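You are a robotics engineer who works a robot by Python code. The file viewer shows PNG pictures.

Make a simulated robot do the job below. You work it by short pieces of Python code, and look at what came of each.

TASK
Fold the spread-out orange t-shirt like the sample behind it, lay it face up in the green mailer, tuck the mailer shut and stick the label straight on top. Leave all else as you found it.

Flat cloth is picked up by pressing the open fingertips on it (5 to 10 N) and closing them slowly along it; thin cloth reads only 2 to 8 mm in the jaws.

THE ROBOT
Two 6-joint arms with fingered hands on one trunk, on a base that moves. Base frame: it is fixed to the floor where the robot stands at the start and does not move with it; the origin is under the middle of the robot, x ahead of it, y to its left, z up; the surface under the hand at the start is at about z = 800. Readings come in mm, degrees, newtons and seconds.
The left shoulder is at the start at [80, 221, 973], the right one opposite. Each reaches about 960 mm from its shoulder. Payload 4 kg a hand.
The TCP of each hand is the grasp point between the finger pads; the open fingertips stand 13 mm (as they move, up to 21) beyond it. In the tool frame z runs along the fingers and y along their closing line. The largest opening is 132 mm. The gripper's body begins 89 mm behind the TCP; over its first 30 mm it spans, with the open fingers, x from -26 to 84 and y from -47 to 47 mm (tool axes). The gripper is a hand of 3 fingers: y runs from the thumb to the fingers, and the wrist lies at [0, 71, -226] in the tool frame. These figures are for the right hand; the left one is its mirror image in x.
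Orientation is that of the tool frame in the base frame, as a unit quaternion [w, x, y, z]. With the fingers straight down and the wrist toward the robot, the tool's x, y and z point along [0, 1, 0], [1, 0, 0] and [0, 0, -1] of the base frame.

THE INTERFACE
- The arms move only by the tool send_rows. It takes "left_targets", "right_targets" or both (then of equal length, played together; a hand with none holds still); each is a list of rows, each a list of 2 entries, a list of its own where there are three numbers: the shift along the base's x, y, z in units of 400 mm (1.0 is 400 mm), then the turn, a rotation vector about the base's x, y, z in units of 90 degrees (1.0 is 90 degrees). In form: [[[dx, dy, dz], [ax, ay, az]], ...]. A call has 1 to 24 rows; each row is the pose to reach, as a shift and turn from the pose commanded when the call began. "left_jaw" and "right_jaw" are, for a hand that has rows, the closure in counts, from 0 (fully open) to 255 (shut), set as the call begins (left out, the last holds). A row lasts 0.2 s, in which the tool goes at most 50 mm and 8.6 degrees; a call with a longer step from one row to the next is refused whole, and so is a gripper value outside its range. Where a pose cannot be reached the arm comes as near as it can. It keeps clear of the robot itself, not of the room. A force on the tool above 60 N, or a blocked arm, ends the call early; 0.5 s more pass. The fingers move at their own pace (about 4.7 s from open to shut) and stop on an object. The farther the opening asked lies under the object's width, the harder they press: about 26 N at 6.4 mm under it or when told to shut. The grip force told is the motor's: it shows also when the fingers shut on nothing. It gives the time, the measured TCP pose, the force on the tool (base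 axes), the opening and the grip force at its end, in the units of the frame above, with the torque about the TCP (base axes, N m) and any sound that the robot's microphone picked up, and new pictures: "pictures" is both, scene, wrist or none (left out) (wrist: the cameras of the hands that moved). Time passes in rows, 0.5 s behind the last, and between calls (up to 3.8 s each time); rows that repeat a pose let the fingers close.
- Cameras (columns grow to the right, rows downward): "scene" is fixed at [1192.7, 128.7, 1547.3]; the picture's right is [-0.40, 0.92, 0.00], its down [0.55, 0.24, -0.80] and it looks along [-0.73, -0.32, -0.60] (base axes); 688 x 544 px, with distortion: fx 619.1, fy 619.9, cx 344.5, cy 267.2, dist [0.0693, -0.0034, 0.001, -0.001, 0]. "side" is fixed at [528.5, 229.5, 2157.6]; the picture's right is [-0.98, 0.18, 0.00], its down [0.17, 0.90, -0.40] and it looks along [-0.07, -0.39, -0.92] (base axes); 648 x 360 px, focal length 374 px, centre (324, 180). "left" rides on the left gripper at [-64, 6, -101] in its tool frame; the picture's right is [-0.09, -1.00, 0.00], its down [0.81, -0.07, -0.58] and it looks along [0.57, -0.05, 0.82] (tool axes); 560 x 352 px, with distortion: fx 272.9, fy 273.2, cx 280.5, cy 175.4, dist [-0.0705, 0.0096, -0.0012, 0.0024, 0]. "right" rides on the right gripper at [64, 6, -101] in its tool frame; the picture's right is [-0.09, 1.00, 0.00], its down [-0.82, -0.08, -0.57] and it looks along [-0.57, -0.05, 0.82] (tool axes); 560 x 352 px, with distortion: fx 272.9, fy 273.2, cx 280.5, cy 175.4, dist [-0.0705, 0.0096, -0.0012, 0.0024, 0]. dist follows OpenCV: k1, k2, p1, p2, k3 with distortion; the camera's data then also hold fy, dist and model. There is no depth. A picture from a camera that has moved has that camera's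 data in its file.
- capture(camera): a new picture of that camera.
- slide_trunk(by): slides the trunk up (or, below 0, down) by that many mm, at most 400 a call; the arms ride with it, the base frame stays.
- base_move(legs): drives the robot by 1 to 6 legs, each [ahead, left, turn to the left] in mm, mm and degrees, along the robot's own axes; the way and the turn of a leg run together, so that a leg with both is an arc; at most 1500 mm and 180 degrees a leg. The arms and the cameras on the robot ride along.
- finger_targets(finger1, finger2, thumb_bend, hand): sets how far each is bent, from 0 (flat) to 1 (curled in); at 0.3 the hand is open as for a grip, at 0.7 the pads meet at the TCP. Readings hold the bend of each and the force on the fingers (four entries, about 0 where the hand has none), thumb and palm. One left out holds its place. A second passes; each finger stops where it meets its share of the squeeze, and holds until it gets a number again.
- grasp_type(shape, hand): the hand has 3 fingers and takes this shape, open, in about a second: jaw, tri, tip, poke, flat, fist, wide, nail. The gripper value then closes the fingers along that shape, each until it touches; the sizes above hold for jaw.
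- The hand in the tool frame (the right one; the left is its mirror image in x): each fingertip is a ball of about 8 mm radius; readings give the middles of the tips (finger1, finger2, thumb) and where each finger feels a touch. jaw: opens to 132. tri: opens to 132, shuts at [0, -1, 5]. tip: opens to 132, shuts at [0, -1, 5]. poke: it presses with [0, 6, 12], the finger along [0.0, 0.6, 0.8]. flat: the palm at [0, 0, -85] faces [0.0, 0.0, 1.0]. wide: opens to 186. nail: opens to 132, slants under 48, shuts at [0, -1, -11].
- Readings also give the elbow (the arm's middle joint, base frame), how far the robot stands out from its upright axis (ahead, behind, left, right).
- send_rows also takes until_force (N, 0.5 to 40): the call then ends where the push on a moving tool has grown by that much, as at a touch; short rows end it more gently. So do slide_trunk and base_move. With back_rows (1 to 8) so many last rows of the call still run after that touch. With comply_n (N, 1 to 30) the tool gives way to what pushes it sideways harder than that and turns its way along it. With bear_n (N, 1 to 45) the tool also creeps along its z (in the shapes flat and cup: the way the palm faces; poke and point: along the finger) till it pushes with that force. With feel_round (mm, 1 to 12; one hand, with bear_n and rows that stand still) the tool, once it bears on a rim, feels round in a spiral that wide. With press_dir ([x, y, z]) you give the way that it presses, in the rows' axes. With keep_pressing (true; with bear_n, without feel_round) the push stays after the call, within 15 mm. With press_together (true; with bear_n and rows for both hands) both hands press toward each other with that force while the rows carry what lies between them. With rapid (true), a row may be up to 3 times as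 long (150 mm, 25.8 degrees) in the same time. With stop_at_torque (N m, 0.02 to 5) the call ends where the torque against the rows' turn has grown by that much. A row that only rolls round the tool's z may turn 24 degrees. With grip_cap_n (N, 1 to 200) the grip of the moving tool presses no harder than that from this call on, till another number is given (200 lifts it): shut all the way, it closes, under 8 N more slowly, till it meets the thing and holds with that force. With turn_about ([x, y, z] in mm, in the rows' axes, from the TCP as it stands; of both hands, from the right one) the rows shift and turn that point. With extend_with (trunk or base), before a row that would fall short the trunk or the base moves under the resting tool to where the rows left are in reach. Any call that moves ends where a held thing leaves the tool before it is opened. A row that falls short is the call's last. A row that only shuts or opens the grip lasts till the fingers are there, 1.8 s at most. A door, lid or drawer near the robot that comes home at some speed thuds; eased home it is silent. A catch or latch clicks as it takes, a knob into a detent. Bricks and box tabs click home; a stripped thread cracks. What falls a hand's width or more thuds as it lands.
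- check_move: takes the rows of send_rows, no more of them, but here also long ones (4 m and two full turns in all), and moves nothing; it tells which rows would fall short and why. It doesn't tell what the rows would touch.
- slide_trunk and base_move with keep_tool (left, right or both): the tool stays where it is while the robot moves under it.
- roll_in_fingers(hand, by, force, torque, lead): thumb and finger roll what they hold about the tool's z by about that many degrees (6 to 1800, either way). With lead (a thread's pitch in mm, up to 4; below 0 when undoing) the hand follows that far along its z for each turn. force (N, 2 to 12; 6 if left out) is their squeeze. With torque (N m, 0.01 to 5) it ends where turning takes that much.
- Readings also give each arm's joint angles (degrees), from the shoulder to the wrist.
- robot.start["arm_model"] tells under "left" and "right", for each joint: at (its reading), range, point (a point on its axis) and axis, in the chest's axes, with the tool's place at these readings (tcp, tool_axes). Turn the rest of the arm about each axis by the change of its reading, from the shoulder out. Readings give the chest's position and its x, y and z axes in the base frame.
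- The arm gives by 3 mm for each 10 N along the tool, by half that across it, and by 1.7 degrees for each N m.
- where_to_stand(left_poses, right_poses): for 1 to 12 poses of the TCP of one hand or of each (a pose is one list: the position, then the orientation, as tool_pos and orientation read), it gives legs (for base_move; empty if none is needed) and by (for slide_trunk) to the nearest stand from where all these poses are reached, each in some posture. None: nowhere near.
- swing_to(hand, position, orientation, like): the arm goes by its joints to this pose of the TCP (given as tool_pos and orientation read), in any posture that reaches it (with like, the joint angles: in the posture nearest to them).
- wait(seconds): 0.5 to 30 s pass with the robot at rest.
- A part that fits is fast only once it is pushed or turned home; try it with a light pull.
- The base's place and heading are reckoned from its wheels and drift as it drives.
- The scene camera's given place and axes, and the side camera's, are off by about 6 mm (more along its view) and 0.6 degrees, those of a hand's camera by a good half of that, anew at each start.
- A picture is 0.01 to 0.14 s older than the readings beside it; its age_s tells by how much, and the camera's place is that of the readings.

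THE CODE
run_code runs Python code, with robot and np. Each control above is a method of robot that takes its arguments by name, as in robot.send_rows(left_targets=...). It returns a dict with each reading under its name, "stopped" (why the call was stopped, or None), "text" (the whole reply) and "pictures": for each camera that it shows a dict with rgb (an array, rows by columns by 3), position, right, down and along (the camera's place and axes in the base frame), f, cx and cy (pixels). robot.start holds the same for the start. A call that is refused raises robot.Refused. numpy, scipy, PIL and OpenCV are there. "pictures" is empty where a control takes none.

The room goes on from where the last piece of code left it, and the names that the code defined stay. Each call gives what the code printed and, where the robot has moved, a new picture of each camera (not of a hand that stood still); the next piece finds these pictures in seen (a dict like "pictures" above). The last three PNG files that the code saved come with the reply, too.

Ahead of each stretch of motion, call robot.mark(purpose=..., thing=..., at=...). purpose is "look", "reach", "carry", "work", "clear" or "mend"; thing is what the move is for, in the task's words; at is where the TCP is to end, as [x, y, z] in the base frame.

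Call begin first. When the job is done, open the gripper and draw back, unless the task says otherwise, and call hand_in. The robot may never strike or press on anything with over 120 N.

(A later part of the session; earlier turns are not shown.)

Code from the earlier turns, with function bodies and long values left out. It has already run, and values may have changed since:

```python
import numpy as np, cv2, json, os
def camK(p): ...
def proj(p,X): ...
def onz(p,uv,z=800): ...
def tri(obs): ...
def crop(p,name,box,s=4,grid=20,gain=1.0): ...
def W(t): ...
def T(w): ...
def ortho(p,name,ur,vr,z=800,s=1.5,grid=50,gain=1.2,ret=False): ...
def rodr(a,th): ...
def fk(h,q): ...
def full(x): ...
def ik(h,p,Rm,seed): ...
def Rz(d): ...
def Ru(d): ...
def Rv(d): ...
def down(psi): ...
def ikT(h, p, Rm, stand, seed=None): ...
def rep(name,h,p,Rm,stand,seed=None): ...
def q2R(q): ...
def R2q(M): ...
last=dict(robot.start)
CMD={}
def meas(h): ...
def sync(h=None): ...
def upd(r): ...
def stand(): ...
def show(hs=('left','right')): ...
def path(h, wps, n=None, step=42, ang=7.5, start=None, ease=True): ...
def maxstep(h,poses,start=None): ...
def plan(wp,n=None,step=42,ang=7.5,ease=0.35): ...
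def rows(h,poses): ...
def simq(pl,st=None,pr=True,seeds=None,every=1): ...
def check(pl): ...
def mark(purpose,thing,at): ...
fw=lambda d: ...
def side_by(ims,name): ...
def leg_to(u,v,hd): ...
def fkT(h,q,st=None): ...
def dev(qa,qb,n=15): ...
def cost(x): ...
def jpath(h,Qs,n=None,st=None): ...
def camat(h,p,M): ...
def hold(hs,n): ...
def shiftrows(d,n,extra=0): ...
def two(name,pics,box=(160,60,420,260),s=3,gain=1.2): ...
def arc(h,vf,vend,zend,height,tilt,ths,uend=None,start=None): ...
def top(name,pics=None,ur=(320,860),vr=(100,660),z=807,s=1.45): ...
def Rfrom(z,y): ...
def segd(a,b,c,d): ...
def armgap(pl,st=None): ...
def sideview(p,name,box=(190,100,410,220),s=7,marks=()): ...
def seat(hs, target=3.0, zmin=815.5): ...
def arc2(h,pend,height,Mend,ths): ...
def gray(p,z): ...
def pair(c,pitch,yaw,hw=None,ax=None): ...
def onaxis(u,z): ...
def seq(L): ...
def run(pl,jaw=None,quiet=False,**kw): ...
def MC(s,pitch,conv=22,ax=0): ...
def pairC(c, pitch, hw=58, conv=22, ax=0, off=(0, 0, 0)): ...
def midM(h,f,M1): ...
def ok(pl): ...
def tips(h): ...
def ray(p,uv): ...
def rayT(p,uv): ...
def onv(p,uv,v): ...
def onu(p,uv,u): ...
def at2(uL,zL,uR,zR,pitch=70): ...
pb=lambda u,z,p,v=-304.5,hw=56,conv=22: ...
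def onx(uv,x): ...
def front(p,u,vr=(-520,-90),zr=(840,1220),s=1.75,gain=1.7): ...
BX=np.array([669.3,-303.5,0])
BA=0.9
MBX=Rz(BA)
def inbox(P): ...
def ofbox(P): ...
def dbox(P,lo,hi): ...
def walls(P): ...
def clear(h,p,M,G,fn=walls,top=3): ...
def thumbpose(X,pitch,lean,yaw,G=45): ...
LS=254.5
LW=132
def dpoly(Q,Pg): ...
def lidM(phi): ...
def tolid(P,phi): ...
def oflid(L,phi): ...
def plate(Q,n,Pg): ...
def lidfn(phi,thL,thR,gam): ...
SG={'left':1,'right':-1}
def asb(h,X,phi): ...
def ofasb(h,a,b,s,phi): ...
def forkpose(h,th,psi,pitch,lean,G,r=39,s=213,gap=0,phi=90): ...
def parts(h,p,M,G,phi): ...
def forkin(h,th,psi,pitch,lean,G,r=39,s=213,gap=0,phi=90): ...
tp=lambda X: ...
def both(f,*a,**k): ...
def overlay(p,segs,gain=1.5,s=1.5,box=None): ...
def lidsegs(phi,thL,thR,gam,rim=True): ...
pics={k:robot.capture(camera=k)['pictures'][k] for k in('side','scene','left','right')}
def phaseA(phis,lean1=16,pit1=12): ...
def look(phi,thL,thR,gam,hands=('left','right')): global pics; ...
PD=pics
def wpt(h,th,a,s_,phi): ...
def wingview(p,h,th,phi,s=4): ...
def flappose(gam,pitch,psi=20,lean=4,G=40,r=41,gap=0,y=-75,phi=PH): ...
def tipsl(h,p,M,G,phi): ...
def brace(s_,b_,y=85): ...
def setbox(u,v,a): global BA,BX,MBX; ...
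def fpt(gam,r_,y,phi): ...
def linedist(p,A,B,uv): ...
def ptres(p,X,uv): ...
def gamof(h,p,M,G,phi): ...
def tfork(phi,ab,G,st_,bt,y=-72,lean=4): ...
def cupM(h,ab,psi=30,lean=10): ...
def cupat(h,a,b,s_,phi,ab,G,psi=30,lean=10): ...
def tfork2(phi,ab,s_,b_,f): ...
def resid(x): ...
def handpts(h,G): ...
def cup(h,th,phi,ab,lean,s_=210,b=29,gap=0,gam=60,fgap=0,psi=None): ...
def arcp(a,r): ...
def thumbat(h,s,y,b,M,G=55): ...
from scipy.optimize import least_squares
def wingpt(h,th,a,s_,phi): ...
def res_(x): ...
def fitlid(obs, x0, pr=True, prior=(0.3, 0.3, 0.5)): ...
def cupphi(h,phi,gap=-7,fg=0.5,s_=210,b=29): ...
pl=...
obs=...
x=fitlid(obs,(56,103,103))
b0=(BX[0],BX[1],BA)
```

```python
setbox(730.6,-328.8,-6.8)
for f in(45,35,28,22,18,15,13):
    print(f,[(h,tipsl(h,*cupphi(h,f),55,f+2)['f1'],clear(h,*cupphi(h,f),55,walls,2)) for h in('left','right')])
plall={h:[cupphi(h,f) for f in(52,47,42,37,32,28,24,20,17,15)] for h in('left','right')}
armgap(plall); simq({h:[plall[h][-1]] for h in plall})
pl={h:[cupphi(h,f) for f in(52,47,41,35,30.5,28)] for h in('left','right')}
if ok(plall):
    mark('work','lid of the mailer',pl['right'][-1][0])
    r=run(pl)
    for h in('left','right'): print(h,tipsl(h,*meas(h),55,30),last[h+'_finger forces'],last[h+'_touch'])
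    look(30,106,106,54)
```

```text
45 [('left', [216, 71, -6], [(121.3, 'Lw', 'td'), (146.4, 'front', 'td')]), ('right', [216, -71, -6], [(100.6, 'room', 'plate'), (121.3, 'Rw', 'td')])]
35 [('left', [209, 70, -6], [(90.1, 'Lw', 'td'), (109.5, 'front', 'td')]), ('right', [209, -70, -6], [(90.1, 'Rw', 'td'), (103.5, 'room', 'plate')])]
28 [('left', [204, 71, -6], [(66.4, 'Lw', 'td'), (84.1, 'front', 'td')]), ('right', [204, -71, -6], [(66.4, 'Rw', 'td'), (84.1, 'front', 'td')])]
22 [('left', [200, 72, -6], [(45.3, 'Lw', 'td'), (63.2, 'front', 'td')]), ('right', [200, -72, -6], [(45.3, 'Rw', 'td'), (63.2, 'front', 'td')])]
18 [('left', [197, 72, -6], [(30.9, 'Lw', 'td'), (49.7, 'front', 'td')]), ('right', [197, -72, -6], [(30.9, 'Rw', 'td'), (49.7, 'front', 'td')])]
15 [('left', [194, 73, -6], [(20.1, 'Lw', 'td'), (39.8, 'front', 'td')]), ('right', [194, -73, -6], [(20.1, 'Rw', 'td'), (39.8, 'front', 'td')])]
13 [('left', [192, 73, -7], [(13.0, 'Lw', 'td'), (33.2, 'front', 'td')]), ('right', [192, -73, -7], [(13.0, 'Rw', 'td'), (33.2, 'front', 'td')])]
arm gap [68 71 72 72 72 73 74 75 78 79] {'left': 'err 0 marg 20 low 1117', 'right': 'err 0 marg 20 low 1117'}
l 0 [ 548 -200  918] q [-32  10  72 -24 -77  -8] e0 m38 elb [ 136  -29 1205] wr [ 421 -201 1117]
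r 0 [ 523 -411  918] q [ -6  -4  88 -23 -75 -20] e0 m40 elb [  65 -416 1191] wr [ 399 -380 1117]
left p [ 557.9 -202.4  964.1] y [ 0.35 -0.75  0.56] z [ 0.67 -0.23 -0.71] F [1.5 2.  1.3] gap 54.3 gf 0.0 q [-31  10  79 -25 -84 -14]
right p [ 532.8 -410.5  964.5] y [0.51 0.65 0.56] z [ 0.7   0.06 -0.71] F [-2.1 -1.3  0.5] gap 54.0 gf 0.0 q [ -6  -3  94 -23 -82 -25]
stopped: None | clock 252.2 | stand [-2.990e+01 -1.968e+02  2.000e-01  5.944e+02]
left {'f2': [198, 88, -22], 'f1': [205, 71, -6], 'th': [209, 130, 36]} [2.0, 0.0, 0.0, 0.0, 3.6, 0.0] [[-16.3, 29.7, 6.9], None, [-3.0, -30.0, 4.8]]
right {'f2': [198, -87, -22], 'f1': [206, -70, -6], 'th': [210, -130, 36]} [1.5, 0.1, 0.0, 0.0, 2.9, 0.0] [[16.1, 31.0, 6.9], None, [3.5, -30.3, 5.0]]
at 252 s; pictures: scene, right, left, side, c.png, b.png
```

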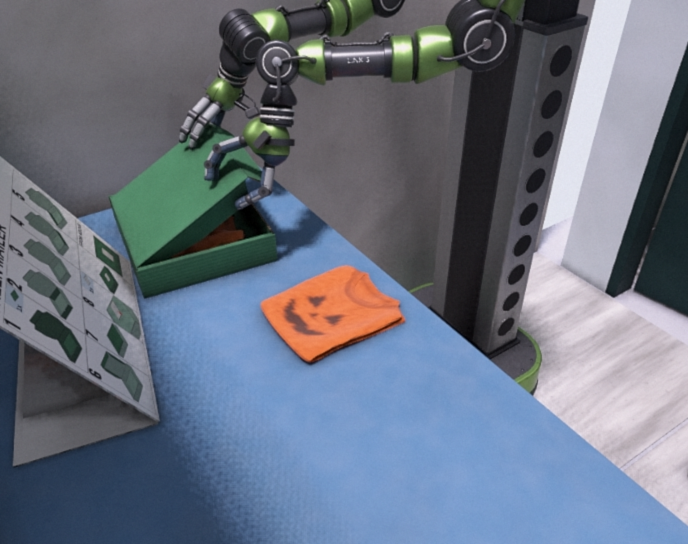

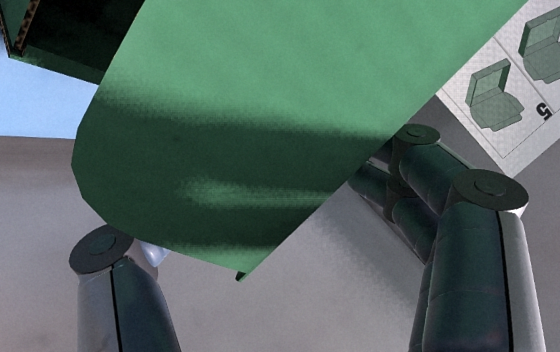

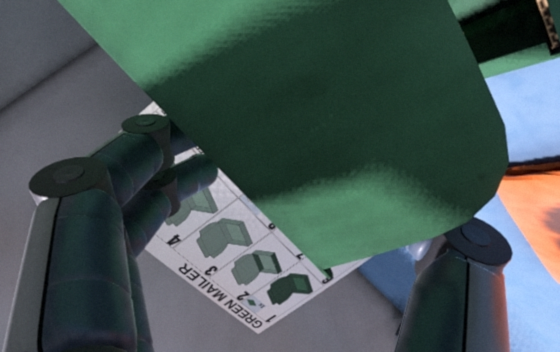

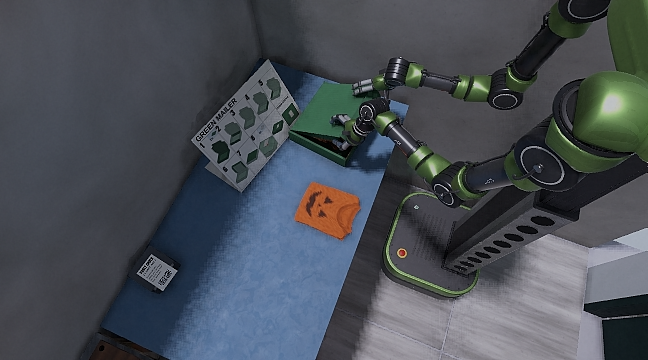

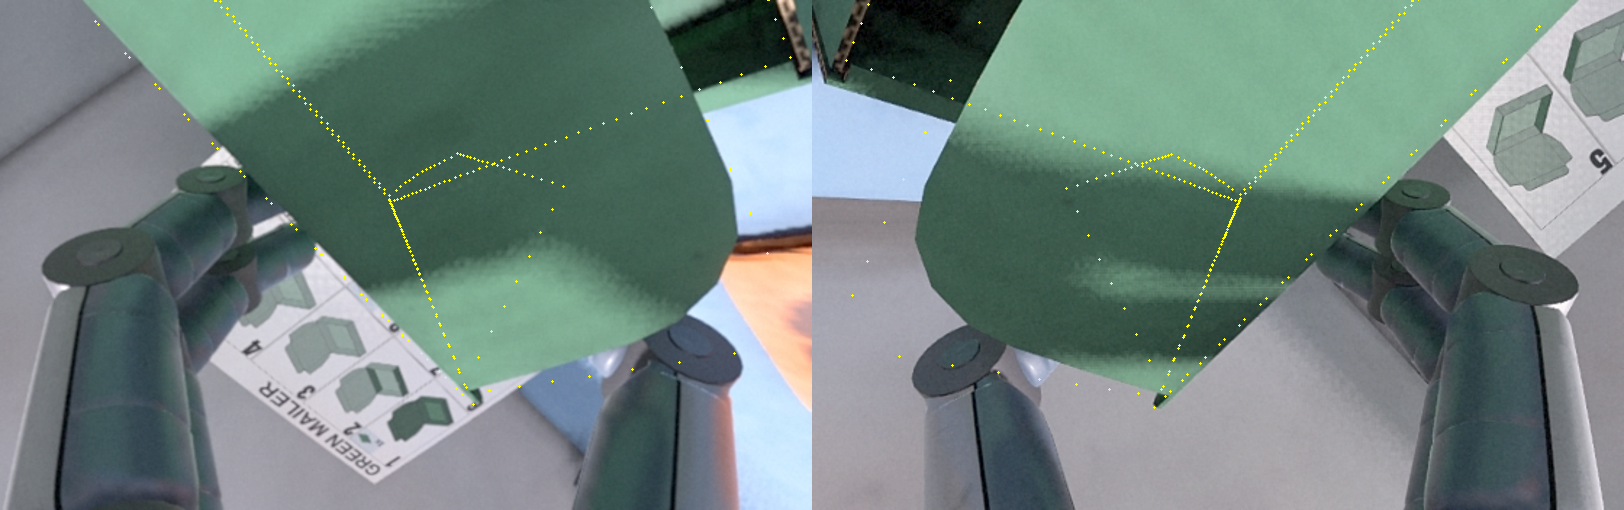

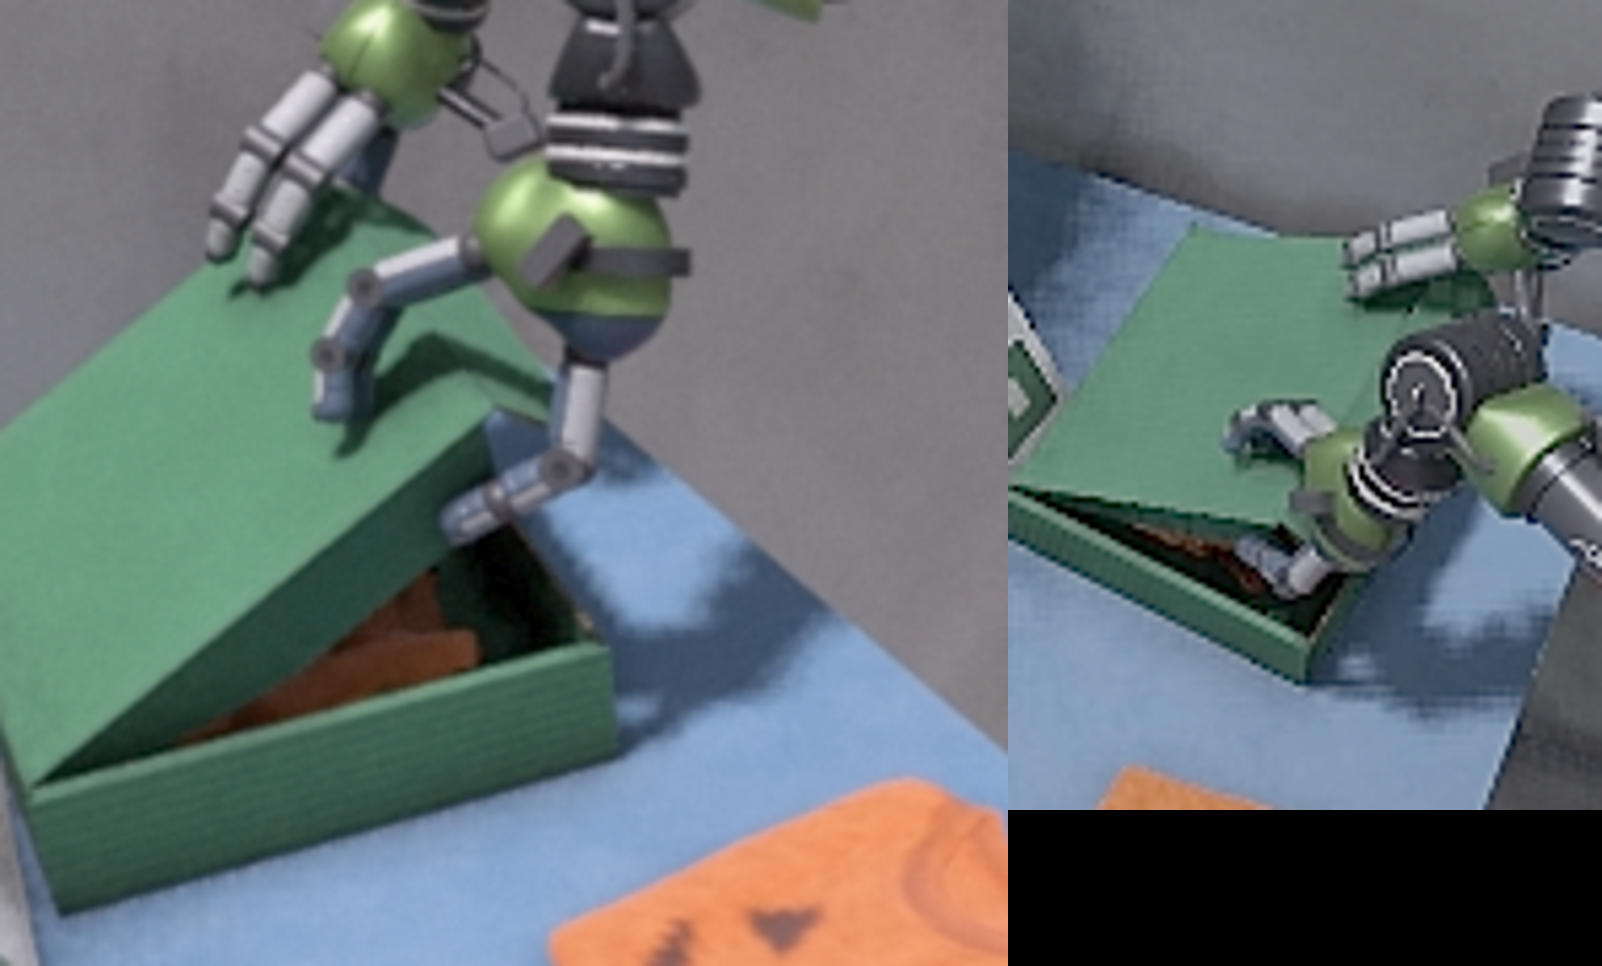

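```python
def flappt(r_,y,g,phi): g=np.radians(g); return oflid((LS+r_*np.cos(g),y,r_*np.sin(g)),phi)
def rf(x):
    L_,g,ph=x; o=[]
    for k,uvs in(('left',((449,0),(478,65),(504,122))),('right',((143,0),(110,62),(78,126)))):
        for uv in uvs: o.append(linedist(pics[k],flappt(L_,-100,g,ph),flappt(L_,100,g,ph),uv))
    for k,uvs in(('left',((65,8),(150,95),(300,243))),('right',((520,8),(435,92),(270,250)))):
        for uv in uvs: o.append(linedist(pics[k],oflid((LS,-100,-1),ph),oflid((LS,100,-1),ph),uv))
    return o
f=least_squares(rf,[55,55,30]); print(f.x.round(1),np.round(rf(f.x),1))
B0=(730.6,-328.8,-6.8); B1=(665.5,-303.5,0.9)
def both(t,f):
    setbox(*[a+(b-a)*t for a,b in zip(B0,B1)]); o={h:cupphi(h,f) for h in('left','right')}; setbox(*B0); return o
st=[both(t,f) for t,f in((0,25.5),(0,21.5),(0.02,17.5),(0.1,15),(0.25,14),(0.45,14),(0.67,14),(0.86,14),(1,14))]
pl={h:[s[h] for s in st] for h in('left','right')}
print([maxstep(h,pl[h]) for h in pl]); armgap(pl); simq({h:[pl[h][-1]] for h in pl}); print(ok(pl))
```

```text
[68.5 19.7 29.7] [ 0.  -0.  -0.   0.   0.  -0.   0.7  1.1  2.  -1.6 -1.4 -0.8]
[np.float64(0.3615345635251382), np.float64(0.2995882034582657)]
arm gap [73 75 78 79 81 81 81 81 81] {'left': 'err 0 marg 30 low 1114', 'right': 'err 0 marg 34 low 1114'}
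l 0 [ 467 -200  914] q [-40   1  82 -24 -85   6] e0 m30 elb [  84   -4 1193] wr [ 341 -218 1114]
r 0 [ 470 -413  914] q [ -3 -12  95 -21 -70 -29] e0 m45 elb [  10 -420 1193] wr [ 344 -399 1114]
True
at 252 s; pictures: scene, side
```

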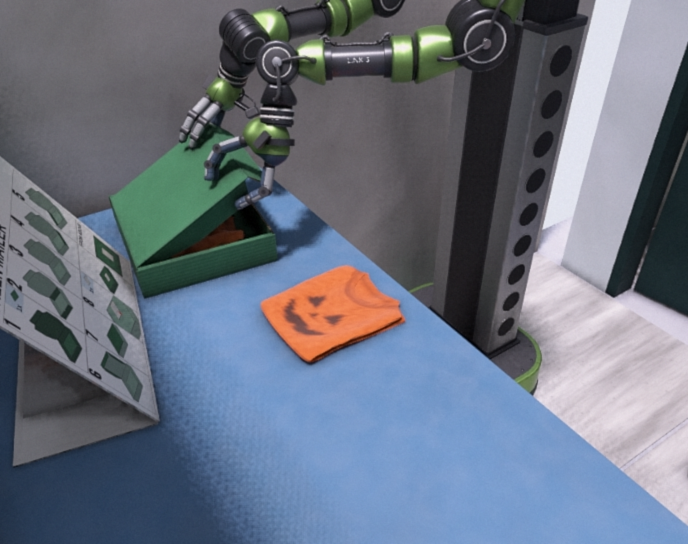

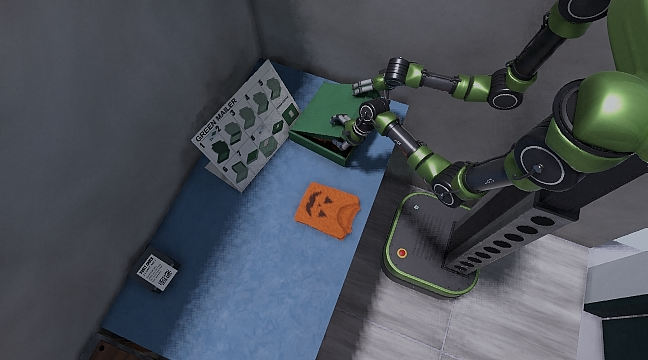

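```python
PI=dict(pics)
def rf2(x):
    L_,g,ph,yw=x; o=list(rf([L_,g,ph]))
    for k,sg,uvs in(('left',1,((473,216),(400,247),(332,267))),('right',-1,((108,226),(170,249),(236,270)))):
        for uv in uvs: o.append(linedist(pics[k],flappt(0,sg*yw,g,ph),flappt(40,sg*yw,g,ph),uv))
    return o
f=least_squares(rf2,[55,55,30,128]); print('flap',f.x.round(1),np.round(rf2(f.x),1))
mark('work','lid of the mailer',pl['right'][-1][0])
r=run(pl)
setbox(*B1)
for h in('left','right'): print(h,tipsl(h,*meas(h),55,16),last[h+'_finger forces'],last[h+'_touch'])
look(16,95,95,54)
```

```text
flap [ 56.8  64.   29.7 128.2] [ 1.6  1.2  1.  -1.2 -1.3 -1.3  0.8  1.1  2.  -1.6 -1.4 -0.8  0.6 -0.7
 -0.1 -0.2  0.1 -0.1]
left p [ 467. -200.  914.] y [ 0.46 -0.66  0.59] z [ 0.7  -0.13 -0.7 ] F [2.  1.7 0.7] gap 54.6 gf 0.0 q [-40   1  81 -24 -84   6]
right p [ 470.7 -412.6  914.7] y [0.44 0.67 0.59] z [ 0.7   0.15 -0.7 ] F [-0.  -0.7 -1.3] gap 55.5 gf 0.1 q [ -4 -12  95 -21 -70 -29]
stopped: None | clock 254.7 | stand [-3.010e+01 -1.971e+02  2.000e-01  5.944e+02]
left {'f2': [183, 91, -19], 'f1': [193, 73, -6], 'th': [208, 130, 37]} [2.0, 0.0, 0.0, 0.1, 2.8, 0.0] [[-14.2, 32.5, 10.5], None, [-3.7, -30.5, 4.1]]
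right {'f2': [183, -90, -20], 'f1': [193, -73, -7], 'th': [208, -130, 36]} [0.5, 0.0, 0.1, 0.0, 3.2, 0.0] [[15.3, 30.8, 8.5], None, [4.7, -29.8, 4.0]]
at 255 s; pictures: scene, right, left, side, c.png, b.png
```

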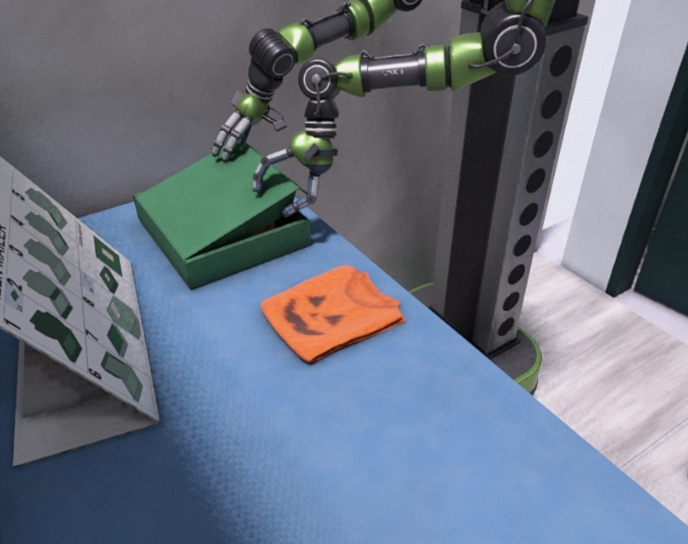

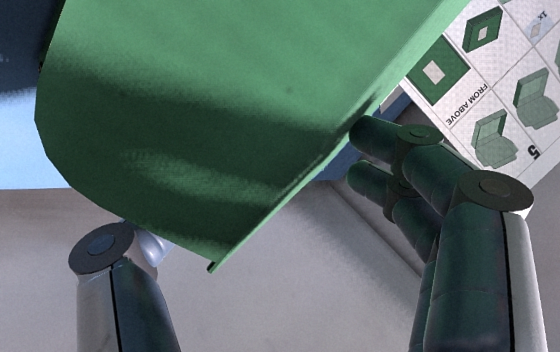

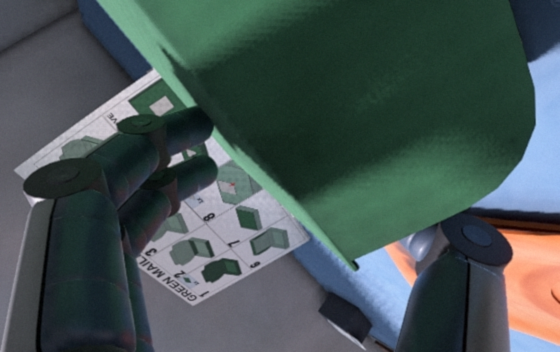

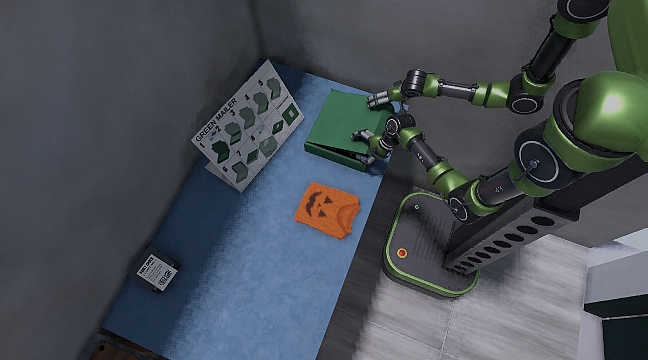

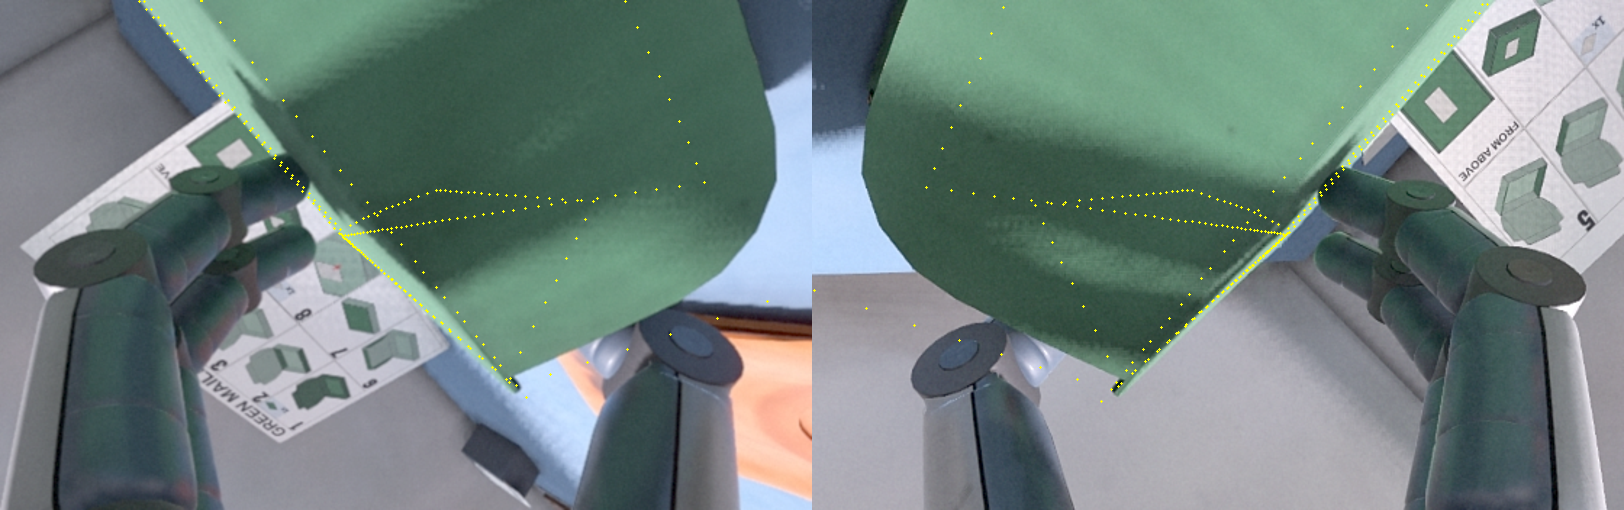

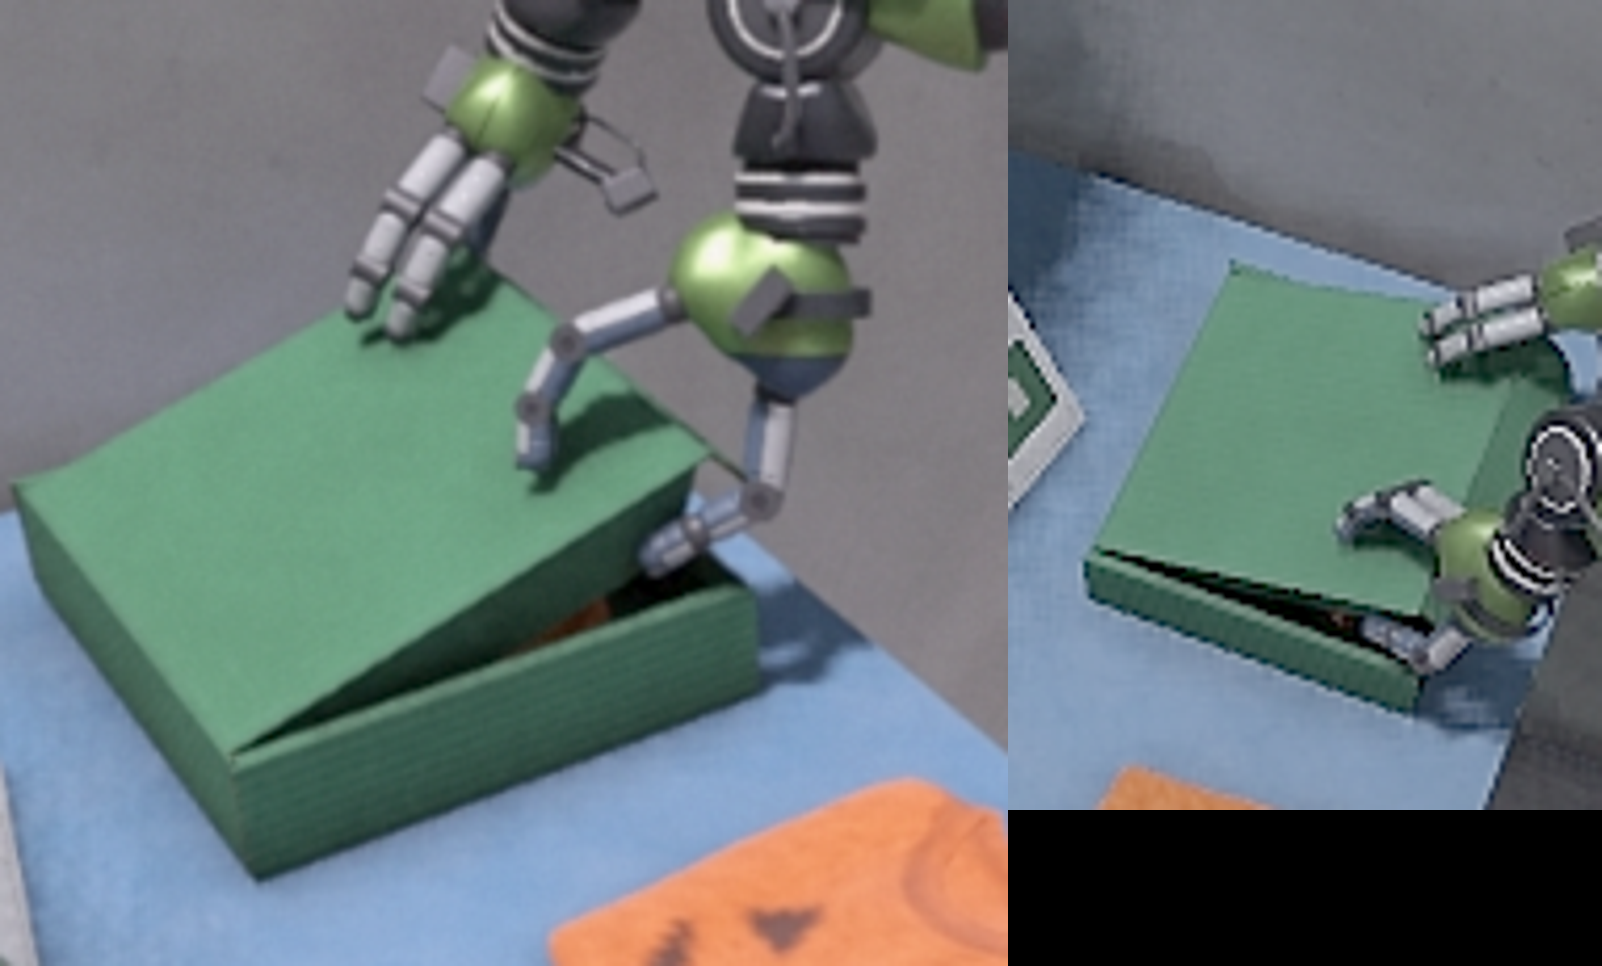

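```python
PJ=dict(pics)
side_by([overlay(pics['scene'],[],1.5,10,(170,245,220,300)),overlay(PD['scene'],[],1.5,10,(170,245,220,300)),overlay(pics['scene'],[],1.5,10,(285,205,335,260))],'a.png')
side_by([overlay(PD['scene'],[],1.5,10,(285,205,335,260)),overlay(pics['left'],[],1.8,8,(320,235,390,295)),overlay(pics['right'],[],1.8,8,(180,235,250,295))],'b.png')
def onzT(p,uv,z): return T(onz(p,uv,z)).reshape(-1)[:3]
for a,b in(((195.3,288.5),(191.2,289.3)),((314,243.5),(310.7,243.8))):
    A_=onzT(pics['scene'],a,801);B_=onzT(pics['scene'],b,801); print(A_.round(1),B_.round(1),(B_-A_).round(1))
obs=[('left','lid',(LS,LW+1,-1.5),(356,270),1),('right','lid',(LS,-LW-1,-1.5),(212,273),1)]
x=fitlid(obs,(16,103,103),prior=(0.02,0.02,0.05))
```

```text
[ 653.7 -178.6  801. ] [ 661.  -180.8  801. ] [ 7.3 -2.2  0. ]
[ 387.5 -177.1  801. ] [ 393.8 -180.1  801. ] [ 6.3 -3.  -0. ]
phi,thL,thR,u,v,yaw [  15.6  103.   103.   670.3 -300.7    1.8] res [ 0.   0.   0.  -0.  -0.  -0.   0.1  0.1  0.   0.   0.  -0. ]
at 255 s; pictures: a.png, b.png
```

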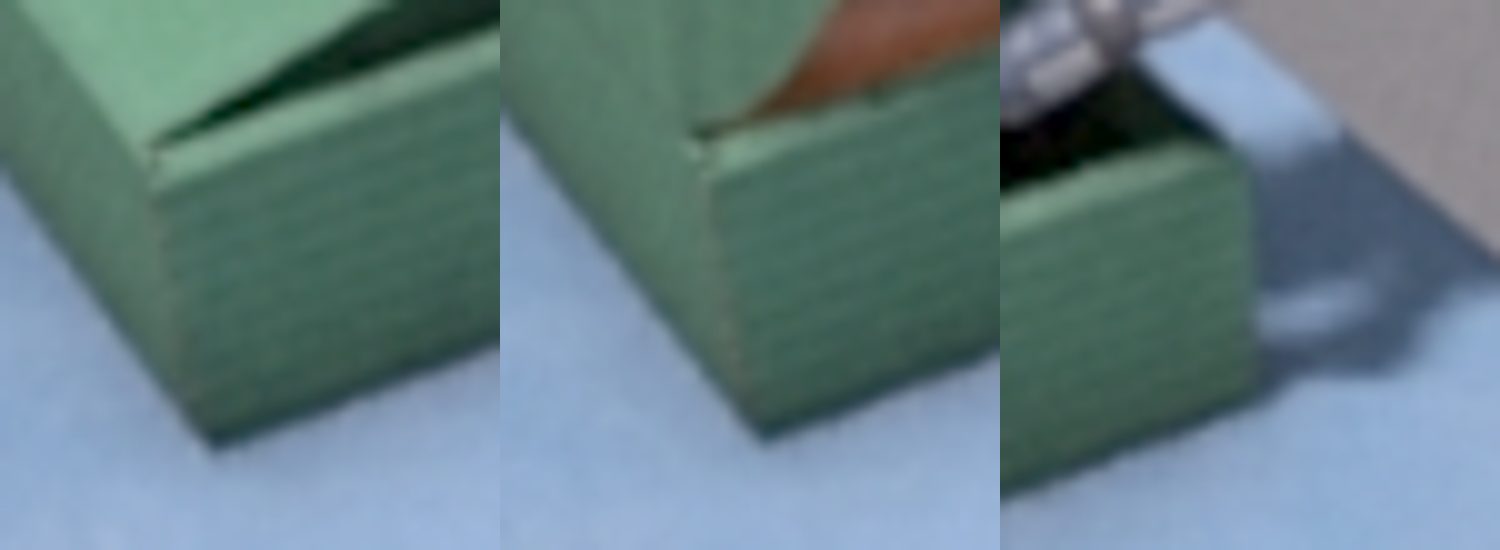

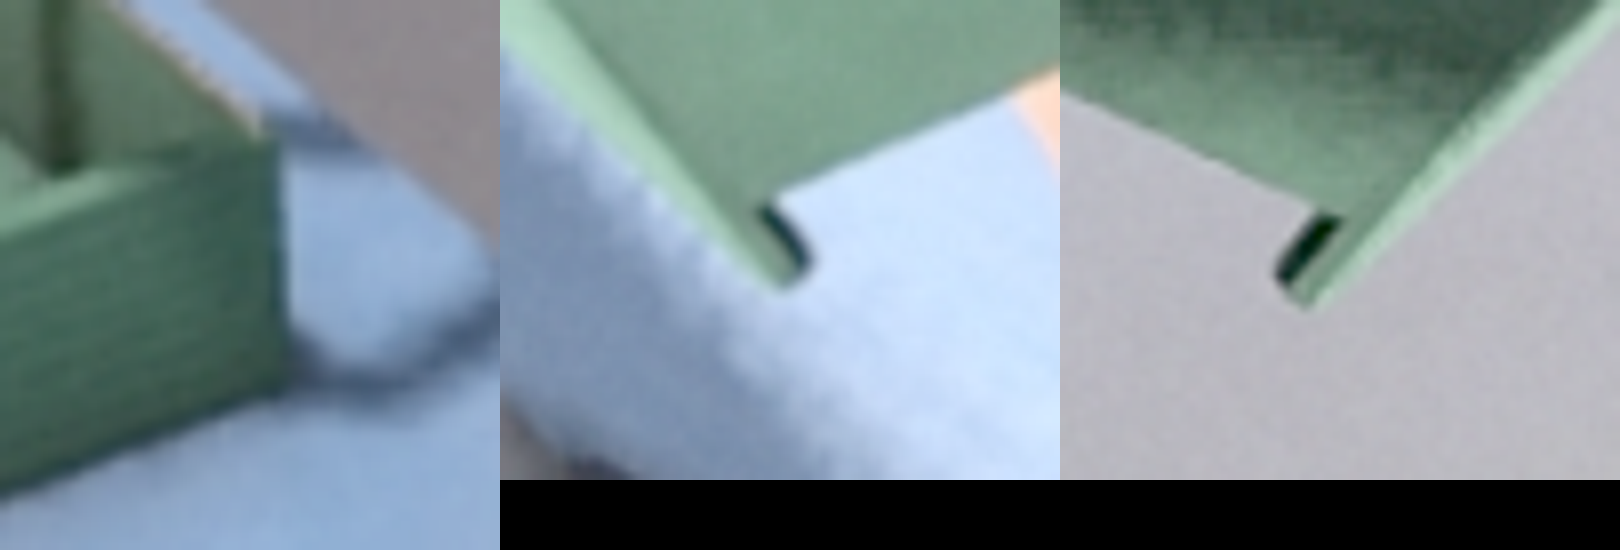

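```python
setbox(671,-303,1.4); phi=15.7
def tipsb(h,p,M,G):
    sg=SG[h]; return {k:inbox(p+M@np.array(v,float)).round(1).tolist() for k,v in(('f2',(12*sg,G/2+8,5)),('f1',(-12*sg,G/2+8,5)),('th',(0,-G/2-9,4)))}
for h in('left','right'): print(h,tipsb(h,*meas(h),55),tipsl(h,*meas(h),55,phi))
GL=75
def leftrim(psi,ab,lean,z=872,y=142,x=-207,G=GL):
    M=cupM('left',ab,psi,lean); return ofbox((x,y,z))-M@[0,-G/2-9,4],M
for ab,lean in((45,8),(45,16),(45,24),(48,30)):
    best=min(np.arange(10,75,.5),key=lambda ps:abs(tolid((lambda p,M:p+M@[-12,GL/2+8,5])(*leftrim(ps,ab,lean)),phi)[2]+6.5))
    p,M=leftrim(best,ab,lean); print(ab,lean,best,tipsb('left',p,M,GL),tipsl('left',p,M,GL,phi),inbox(p+M@[0,71,-226]).round())
GR=31
def flaphand(alpha,ph,y=-30,sF=238,b=-8,G=GR,lean=0,psi=0):
    M=cupM('right',alpha-ph,psi,lean); return oflid((sF,y,b),ph)-M@[0,G/2+8,5],M
for ab,lean,ps in((45,8,49),(45,16,52),(45,24,55)):
  for y in(-10,-30,-50):
    pl={'right':[flaphand(a,ph,y) for a,ph in((30,phi),(50,phi),(70,14),(70,10),(40,5),(35,0))],'left':[leftrim(ps,ab,lean)]*6}
    print(lean,y,end=' '); armgap(pl)
```

```text
left {'f2': [-175.4, 92.0, 936.4], 'f1': [-188.8, 74.6, 926.6], 'th': [-214.8, 131.9, 889.6]} {'f2': [187, 92, -19], 'f1': [198, 75, -6], 'th': [213, 132, 37]}
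right {'f2': [-176.6, -89.3, 937.1], 'f1': [-189.5, -71.6, 927.3], 'th': [-217.0, -128.3, 890.4]} {'f2': [189, -89, -19], 'f1': [199, -72, -6], 'th': [215, -128, 37]}
45 8 40.5 {'f2': [-156.3, 91.7, 931.3], 'f1': [-169.1, 73.7, 922.0], 'th': [-207.0, 142.0, 872.0]} {'f2': [168, 92, -19], 'f1': [178, 74, -7], 'th': [200, 142, 52]} [-312.   98. 1104.]
45 16 45.5 {'f2': [-165.8, 86.7, 934.1], 'f1': [-181.2, 70.6, 925.3], 'th': [-207.0, 142.0, 872.0]} {'f2': [178, 87, -19], 'f1': [190, 71, -7], 'th': [200, 142, 52]} [-321.  125. 1103.]
45 24 50.5 {'f2': [-176.6, 83.7, 937.5], 'f1': [-194.1, 69.8, 928.8], 'th': [-207.0, 142.0, 872.0]} {'f2': [189, 84, -20], 'f1': [203, 70, -6], 'th': [200, 142, 52]} [-329.  153. 1099.]
48 30 53.5 {'f2': [-188.1, 83.6, 941.6], 'f1': [-206.3, 71.3, 932.1], 'th': [-207.0, 142.0, 872.0]} {'f2': [201, 84, -20], 'f1': [216, 71, -6], 'th': [200, 142, 52]} [-343.  175. 1089.]
8 -10 arm gap [-10 -15   6  -4  -4 -20] {'right': 'err 10 marg 0 low 1073', 'left': 'err 0 marg 32 low 1096'}
8 -30 arm gap [ 6  3 15  7  6 -4] {'right': 'err 11 marg 0 low 1073', 'left': 'err 0 marg 32 low 1096'}
8 -50 arm gap [24 22 28 22 22 14] {'right': 'err 12 marg 0 low 1073', 'left': 'err 0 marg 32 low 1096'}
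16 -10 arm gap [13  8  8 -1  2 -9] {'right': 'err 10 marg 0 low 1073', 'left': 'err 0 marg 39 low 1097'}
16 -30 arm gap [31 27 22 16 18 11] {'right': 'err 11 marg 0 low 1073', 'left': 'err 0 marg 39 low 1097'}
16 -50 arm gap [49 46 39 34 36 30] {'right': 'err 12 marg 0 low 1073', 'left': 'err 0 marg 39 low 1097'}
24 -10 arm gap [37 31 20 12 17 10] {'right': 'err 10 marg 0 low 1073', 'left': 'err 0 marg 47 low 1096'}
24 -30 arm gap [55 51 37 31 35 29] {'right': 'err 11 marg 0 low 1073', 'left': 'err 0 marg 47 low 1096'}
24 -50 arm gap [74 70 55 51 53 49] {'right': 'err 12 marg 0 low 1073', 'left': 'err 0 marg 47 low 1096'}
at 255 s; pictures: none, as the robot has not moved
```

```python
def thumbbox(h,P,M,G): return ofbox(P)-M@[0,-G/2-9,4],M
pR,MR=CMD['right']; pL,ML=CMD['left']
Lend=leftrim(50.5,45,24,z=873,x=-206)
# left: thumb out first, f1 stays on the lid
Lmid=leftrim(54,45,13,z=883,x=-211,y=141,G=65)
wL=[Lmid,Lend]
wR=[(pR+MBX@[0,-13,3],MR),thumbbox('right',(-222,-152,918),cupM('right',43,48,6),55),thumbbox('right',(-245,-146,955),cupM('right',38,33,3),55)]
pl1=plan({'left':wL,'right':wR},n=6,ease=0.3)
Gs=np.minimum(75,55+28*0.2*np.arange(1,7))
for i in range(6):
    print(i,'L',tipsb('left',*pl1['left'][i],Gs[i])['th'],tipsl('left',*pl1['left'][i],Gs[i],phi)['f1'],'R',tipsb('right',*pl1['right'][i],55)['th'],clear('right',*pl1['right'][i],55,lidfn(phi,88,88,64),2))
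wR2=[thumbbox('right',(-282,-100,958),cupM('right',33,16,0),45),thumbbox('right',(-293,-48,940),cupM('right',30,3,0),35),flaphand(45,phi,sF=252,b=-15)]
c0=dict(CMD); CMD['right']=pl1['right'][-1]; CMD['left']=pl1['left'][-1]
pl2=plan({'right':wR2,'left':[leftrim(50.5,45,24,z=869.5,x=-206)]},n=7,ease=0.3); CMD.update(c0)
for i in range(7):
    G=max(31,55-5.6*(i+1)); print(i,tipsb('right',*pl2['right'][i],G)['th'],clear('right',*pl2['right'][i],G,lidfn(phi,88,88,64),2))
pla={h:pl1[h]+pl2[h] for h in pl1}; armgap(pla); print(ok(pla))
```

```text
0 L [-215.1, 135.0, 886.9] [198, 72, -5] R [-217.5, -143.6, 895.1] [(-3.0, 'lid', 'f1d'), (-2.3, 'Rwing', 'td')]
1 L [-214.2, 139.0, 883.7] [199, 69, -3] R [-220.9, -151.0, 913.0] [(5.6, 'Rwing', 'td'), (9.0, 'lid', 'f1d')]
2 L [-212.1, 143.6, 881.2] [201, 67, -1] R [-227.5, -151.0, 928.7] [(6.1, 'Rwing', 'td'), (9.9, 'lid', 'td')]
3 L [-210.5, 143.9, 877.0] [203, 67, -4] R [-234.7, -149.3, 941.5] [(6.4, 'Rwing', 'td'), (8.5, 'lid', 'td')]
4 L [-208.1, 142.9, 874.5] [203, 68, -6] R [-240.6, -147.5, 950.0] [(9.6, 'lid', 'td'), (10.5, 'Rwing', 'td')]
5 L [-206.0, 142.0, 873.0] [203, 70, -8] R [-245.0, -146.0, 955.0] [(11.4, 'lid', 'td'), (14.9, 'Rwing', 'td')]
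0 [-253.5, -137.7, 956.4] [(10.7, 'lid', 'td'), (11.8, 'flap', 'td')]
1 [-263.2, -125.8, 958.0] [(15.5, 'flap', 'td'), (17.1, 'lid', 'td')]
2 [-273.4, -109.1, 959.6] [(23.9, 'flap', 'td'), (26.1, 'lid', 'td')]
3 [-281.7, -88.5, 959.7] [(30.1, 'flap', 'td'), (33.3, 'lid', 'td')]
4 [-289.1, -65.3, 950.3] [(24.5, 'lid', 'f1d'), (25.2, 'flap', 'f1d')]
5 [-291.0, -45.8, 939.8] [(14.1, 'lid', 'f1d'), (14.6, 'flap', 'f1d')]
6 [-280.9, -30.0, 927.5] [(2.2, 'lid', 'f1d'), (5.3, 'flap', 'f1d')]
arm gap [ 97 100 108 133 152 158 150 138 120 100  80  64  51] {'left': 'err 0 marg 31 low 1097', 'right': 'err 0 marg 9 low 1119'}
True
at 255 s; pictures: scene, side
```

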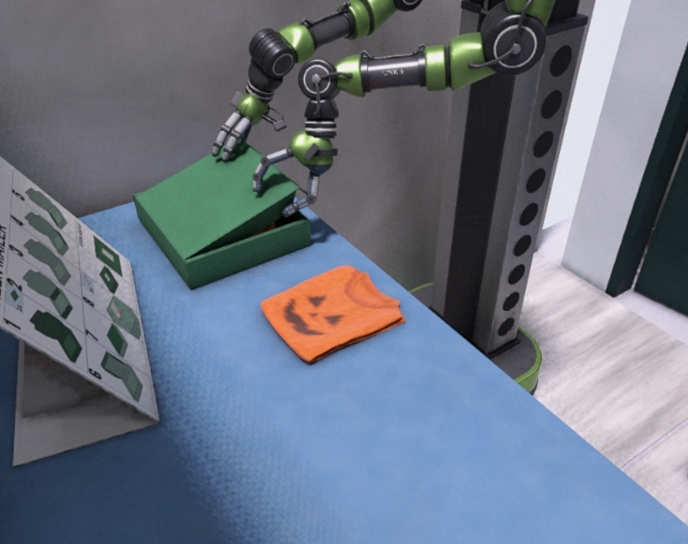

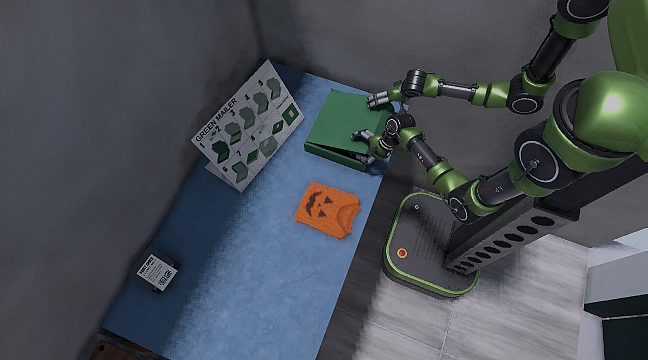

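```python
def leftsolve(x,y,z,lean,G,bt=-6.3,ab=45):
    ps=min(np.arange(25,75,.25),key=lambda ps:abs(tolid((lambda p,M:p+M@[-12,G/2+8,5])(*leftrim(ps,ab,lean,z=z,y=y,x=x,G=G)),phi)[2]-bt))
    return leftrim(ps,ab,lean,z=z,y=y,x=x,G=G)
Gs=[63,68.5,74,75,75,75,75]
rowsL=[leftsolve(*a,G) for a,G in zip(((-213.5,137.5,886,10),(-212,142,883,12.5),(-210,143,880,15.5),(-208.5,143,877,18.5),(-207.5,142.5,875,21),(-206.5,142,873.5,23),(-206,142,873,24)),Gs)]
c0=dict(CMD); first=(pR+MBX@[0,-6,1],MR); second=(pR+MBX@[0,-15,4],MR); CMD['right']=second
rowsR=[first,second]+plan({'right':wR[1:]},n=5,ease=0.15)['right']; CMD.update(c0)
pl1={'left':rowsL,'right':rowsR}; print([maxstep(h,pl1[h]) for h in pl1])
for i in range(7): print(tipsl('left',*rowsL[i],Gs[i],phi)['f1'],tipsb('right',*rowsR[i],55)['th'],clear('right',*rowsR[i],55,lidfn(phi,88,88,64),1))
mark('reach','tuck flap of the mailer',flaphand(45,phi,sF=252,b=-15)[0])
r=run(pl1,jaw={'left':110})
for h in('left','right'): print(h,tipsb(h,*meas(h),last[h+'_opening'] if h+'_opening' in last else 75),last[h+'_finger forces'],last[h+'_touch'])
look(15.7,88,88,64)
```

```text
[np.float64(0.5020589747194332), np.float64(0.6112275558438046)]
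[197, 73, -6] [-217.4, -134.7, 891.2] [(-9.3, 'Rwing', 'td')]
[198, 72, -6] [-217.4, -143.7, 894.2] [(-3.2, 'lid', 'f1d')]
[200, 67, -6] [-220.4, -149.9, 910.3] [(4.4, 'Rwing', 'td')]
[201, 67, -6] [-225.6, -151.4, 924.8] [(6.4, 'Rwing', 'td')]
[202, 68, -6] [-232.8, -149.8, 937.8] [(5.7, 'Rwing', 'td')]
[203, 68, -6] [-239.4, -147.9, 948.0] [(9.1, 'lid', 'td')]
[204, 69, -6] [-245.0, -146.0, 955.0] [(11.4, 'lid', 'td')]
left p [ 469.  -197.3  906.7] y [ 0.23 -0.71  0.67] z [ 0.65 -0.39 -0.65] F [ 1.1 -0.4  2. ] gap 65.1 gf 0.6 q [-33  -4  85 -20 -68 -14]
right p [ 450.7 -434.5  978.1] y [0.63 0.56 0.54] z [ 0.61  0.07 -0.79] F [-0.9  1.7 -1.4] gap 54.9 gf 0.0 q [ -1 -12 108 -18 -92 -29]
stopped: None | clock 257.6 | stand [-3.040e+01 -1.968e+02  2.000e-01  5.944e+02]
left {'f2': [-177.6, 82.7, 938.2], 'f1': [-195.3, 69.2, 929.2], 'th': [-206.6, 142.2, 873.2]} [1.3, 0.1, 0.0, 0.0, 2.6, 0.0] [[-14.7, 38.0, 10.2], None, [-6.1, -41.5, 7.3]]
right {'f2': [-185.7, -111.2, 1002.4], 'f1': [-196.6, -91.0, 995.3], 'th': [-250.8, -151.0, 949.7]} [0.0, 0.1, 0.0, 0.0, 0.0, 0.0] [[15.3, 30.8, 8.5], None, [4.7, -29.8, 4.0]]
at 258 s; pictures: scene, right, left, side, c.png, b.png
```

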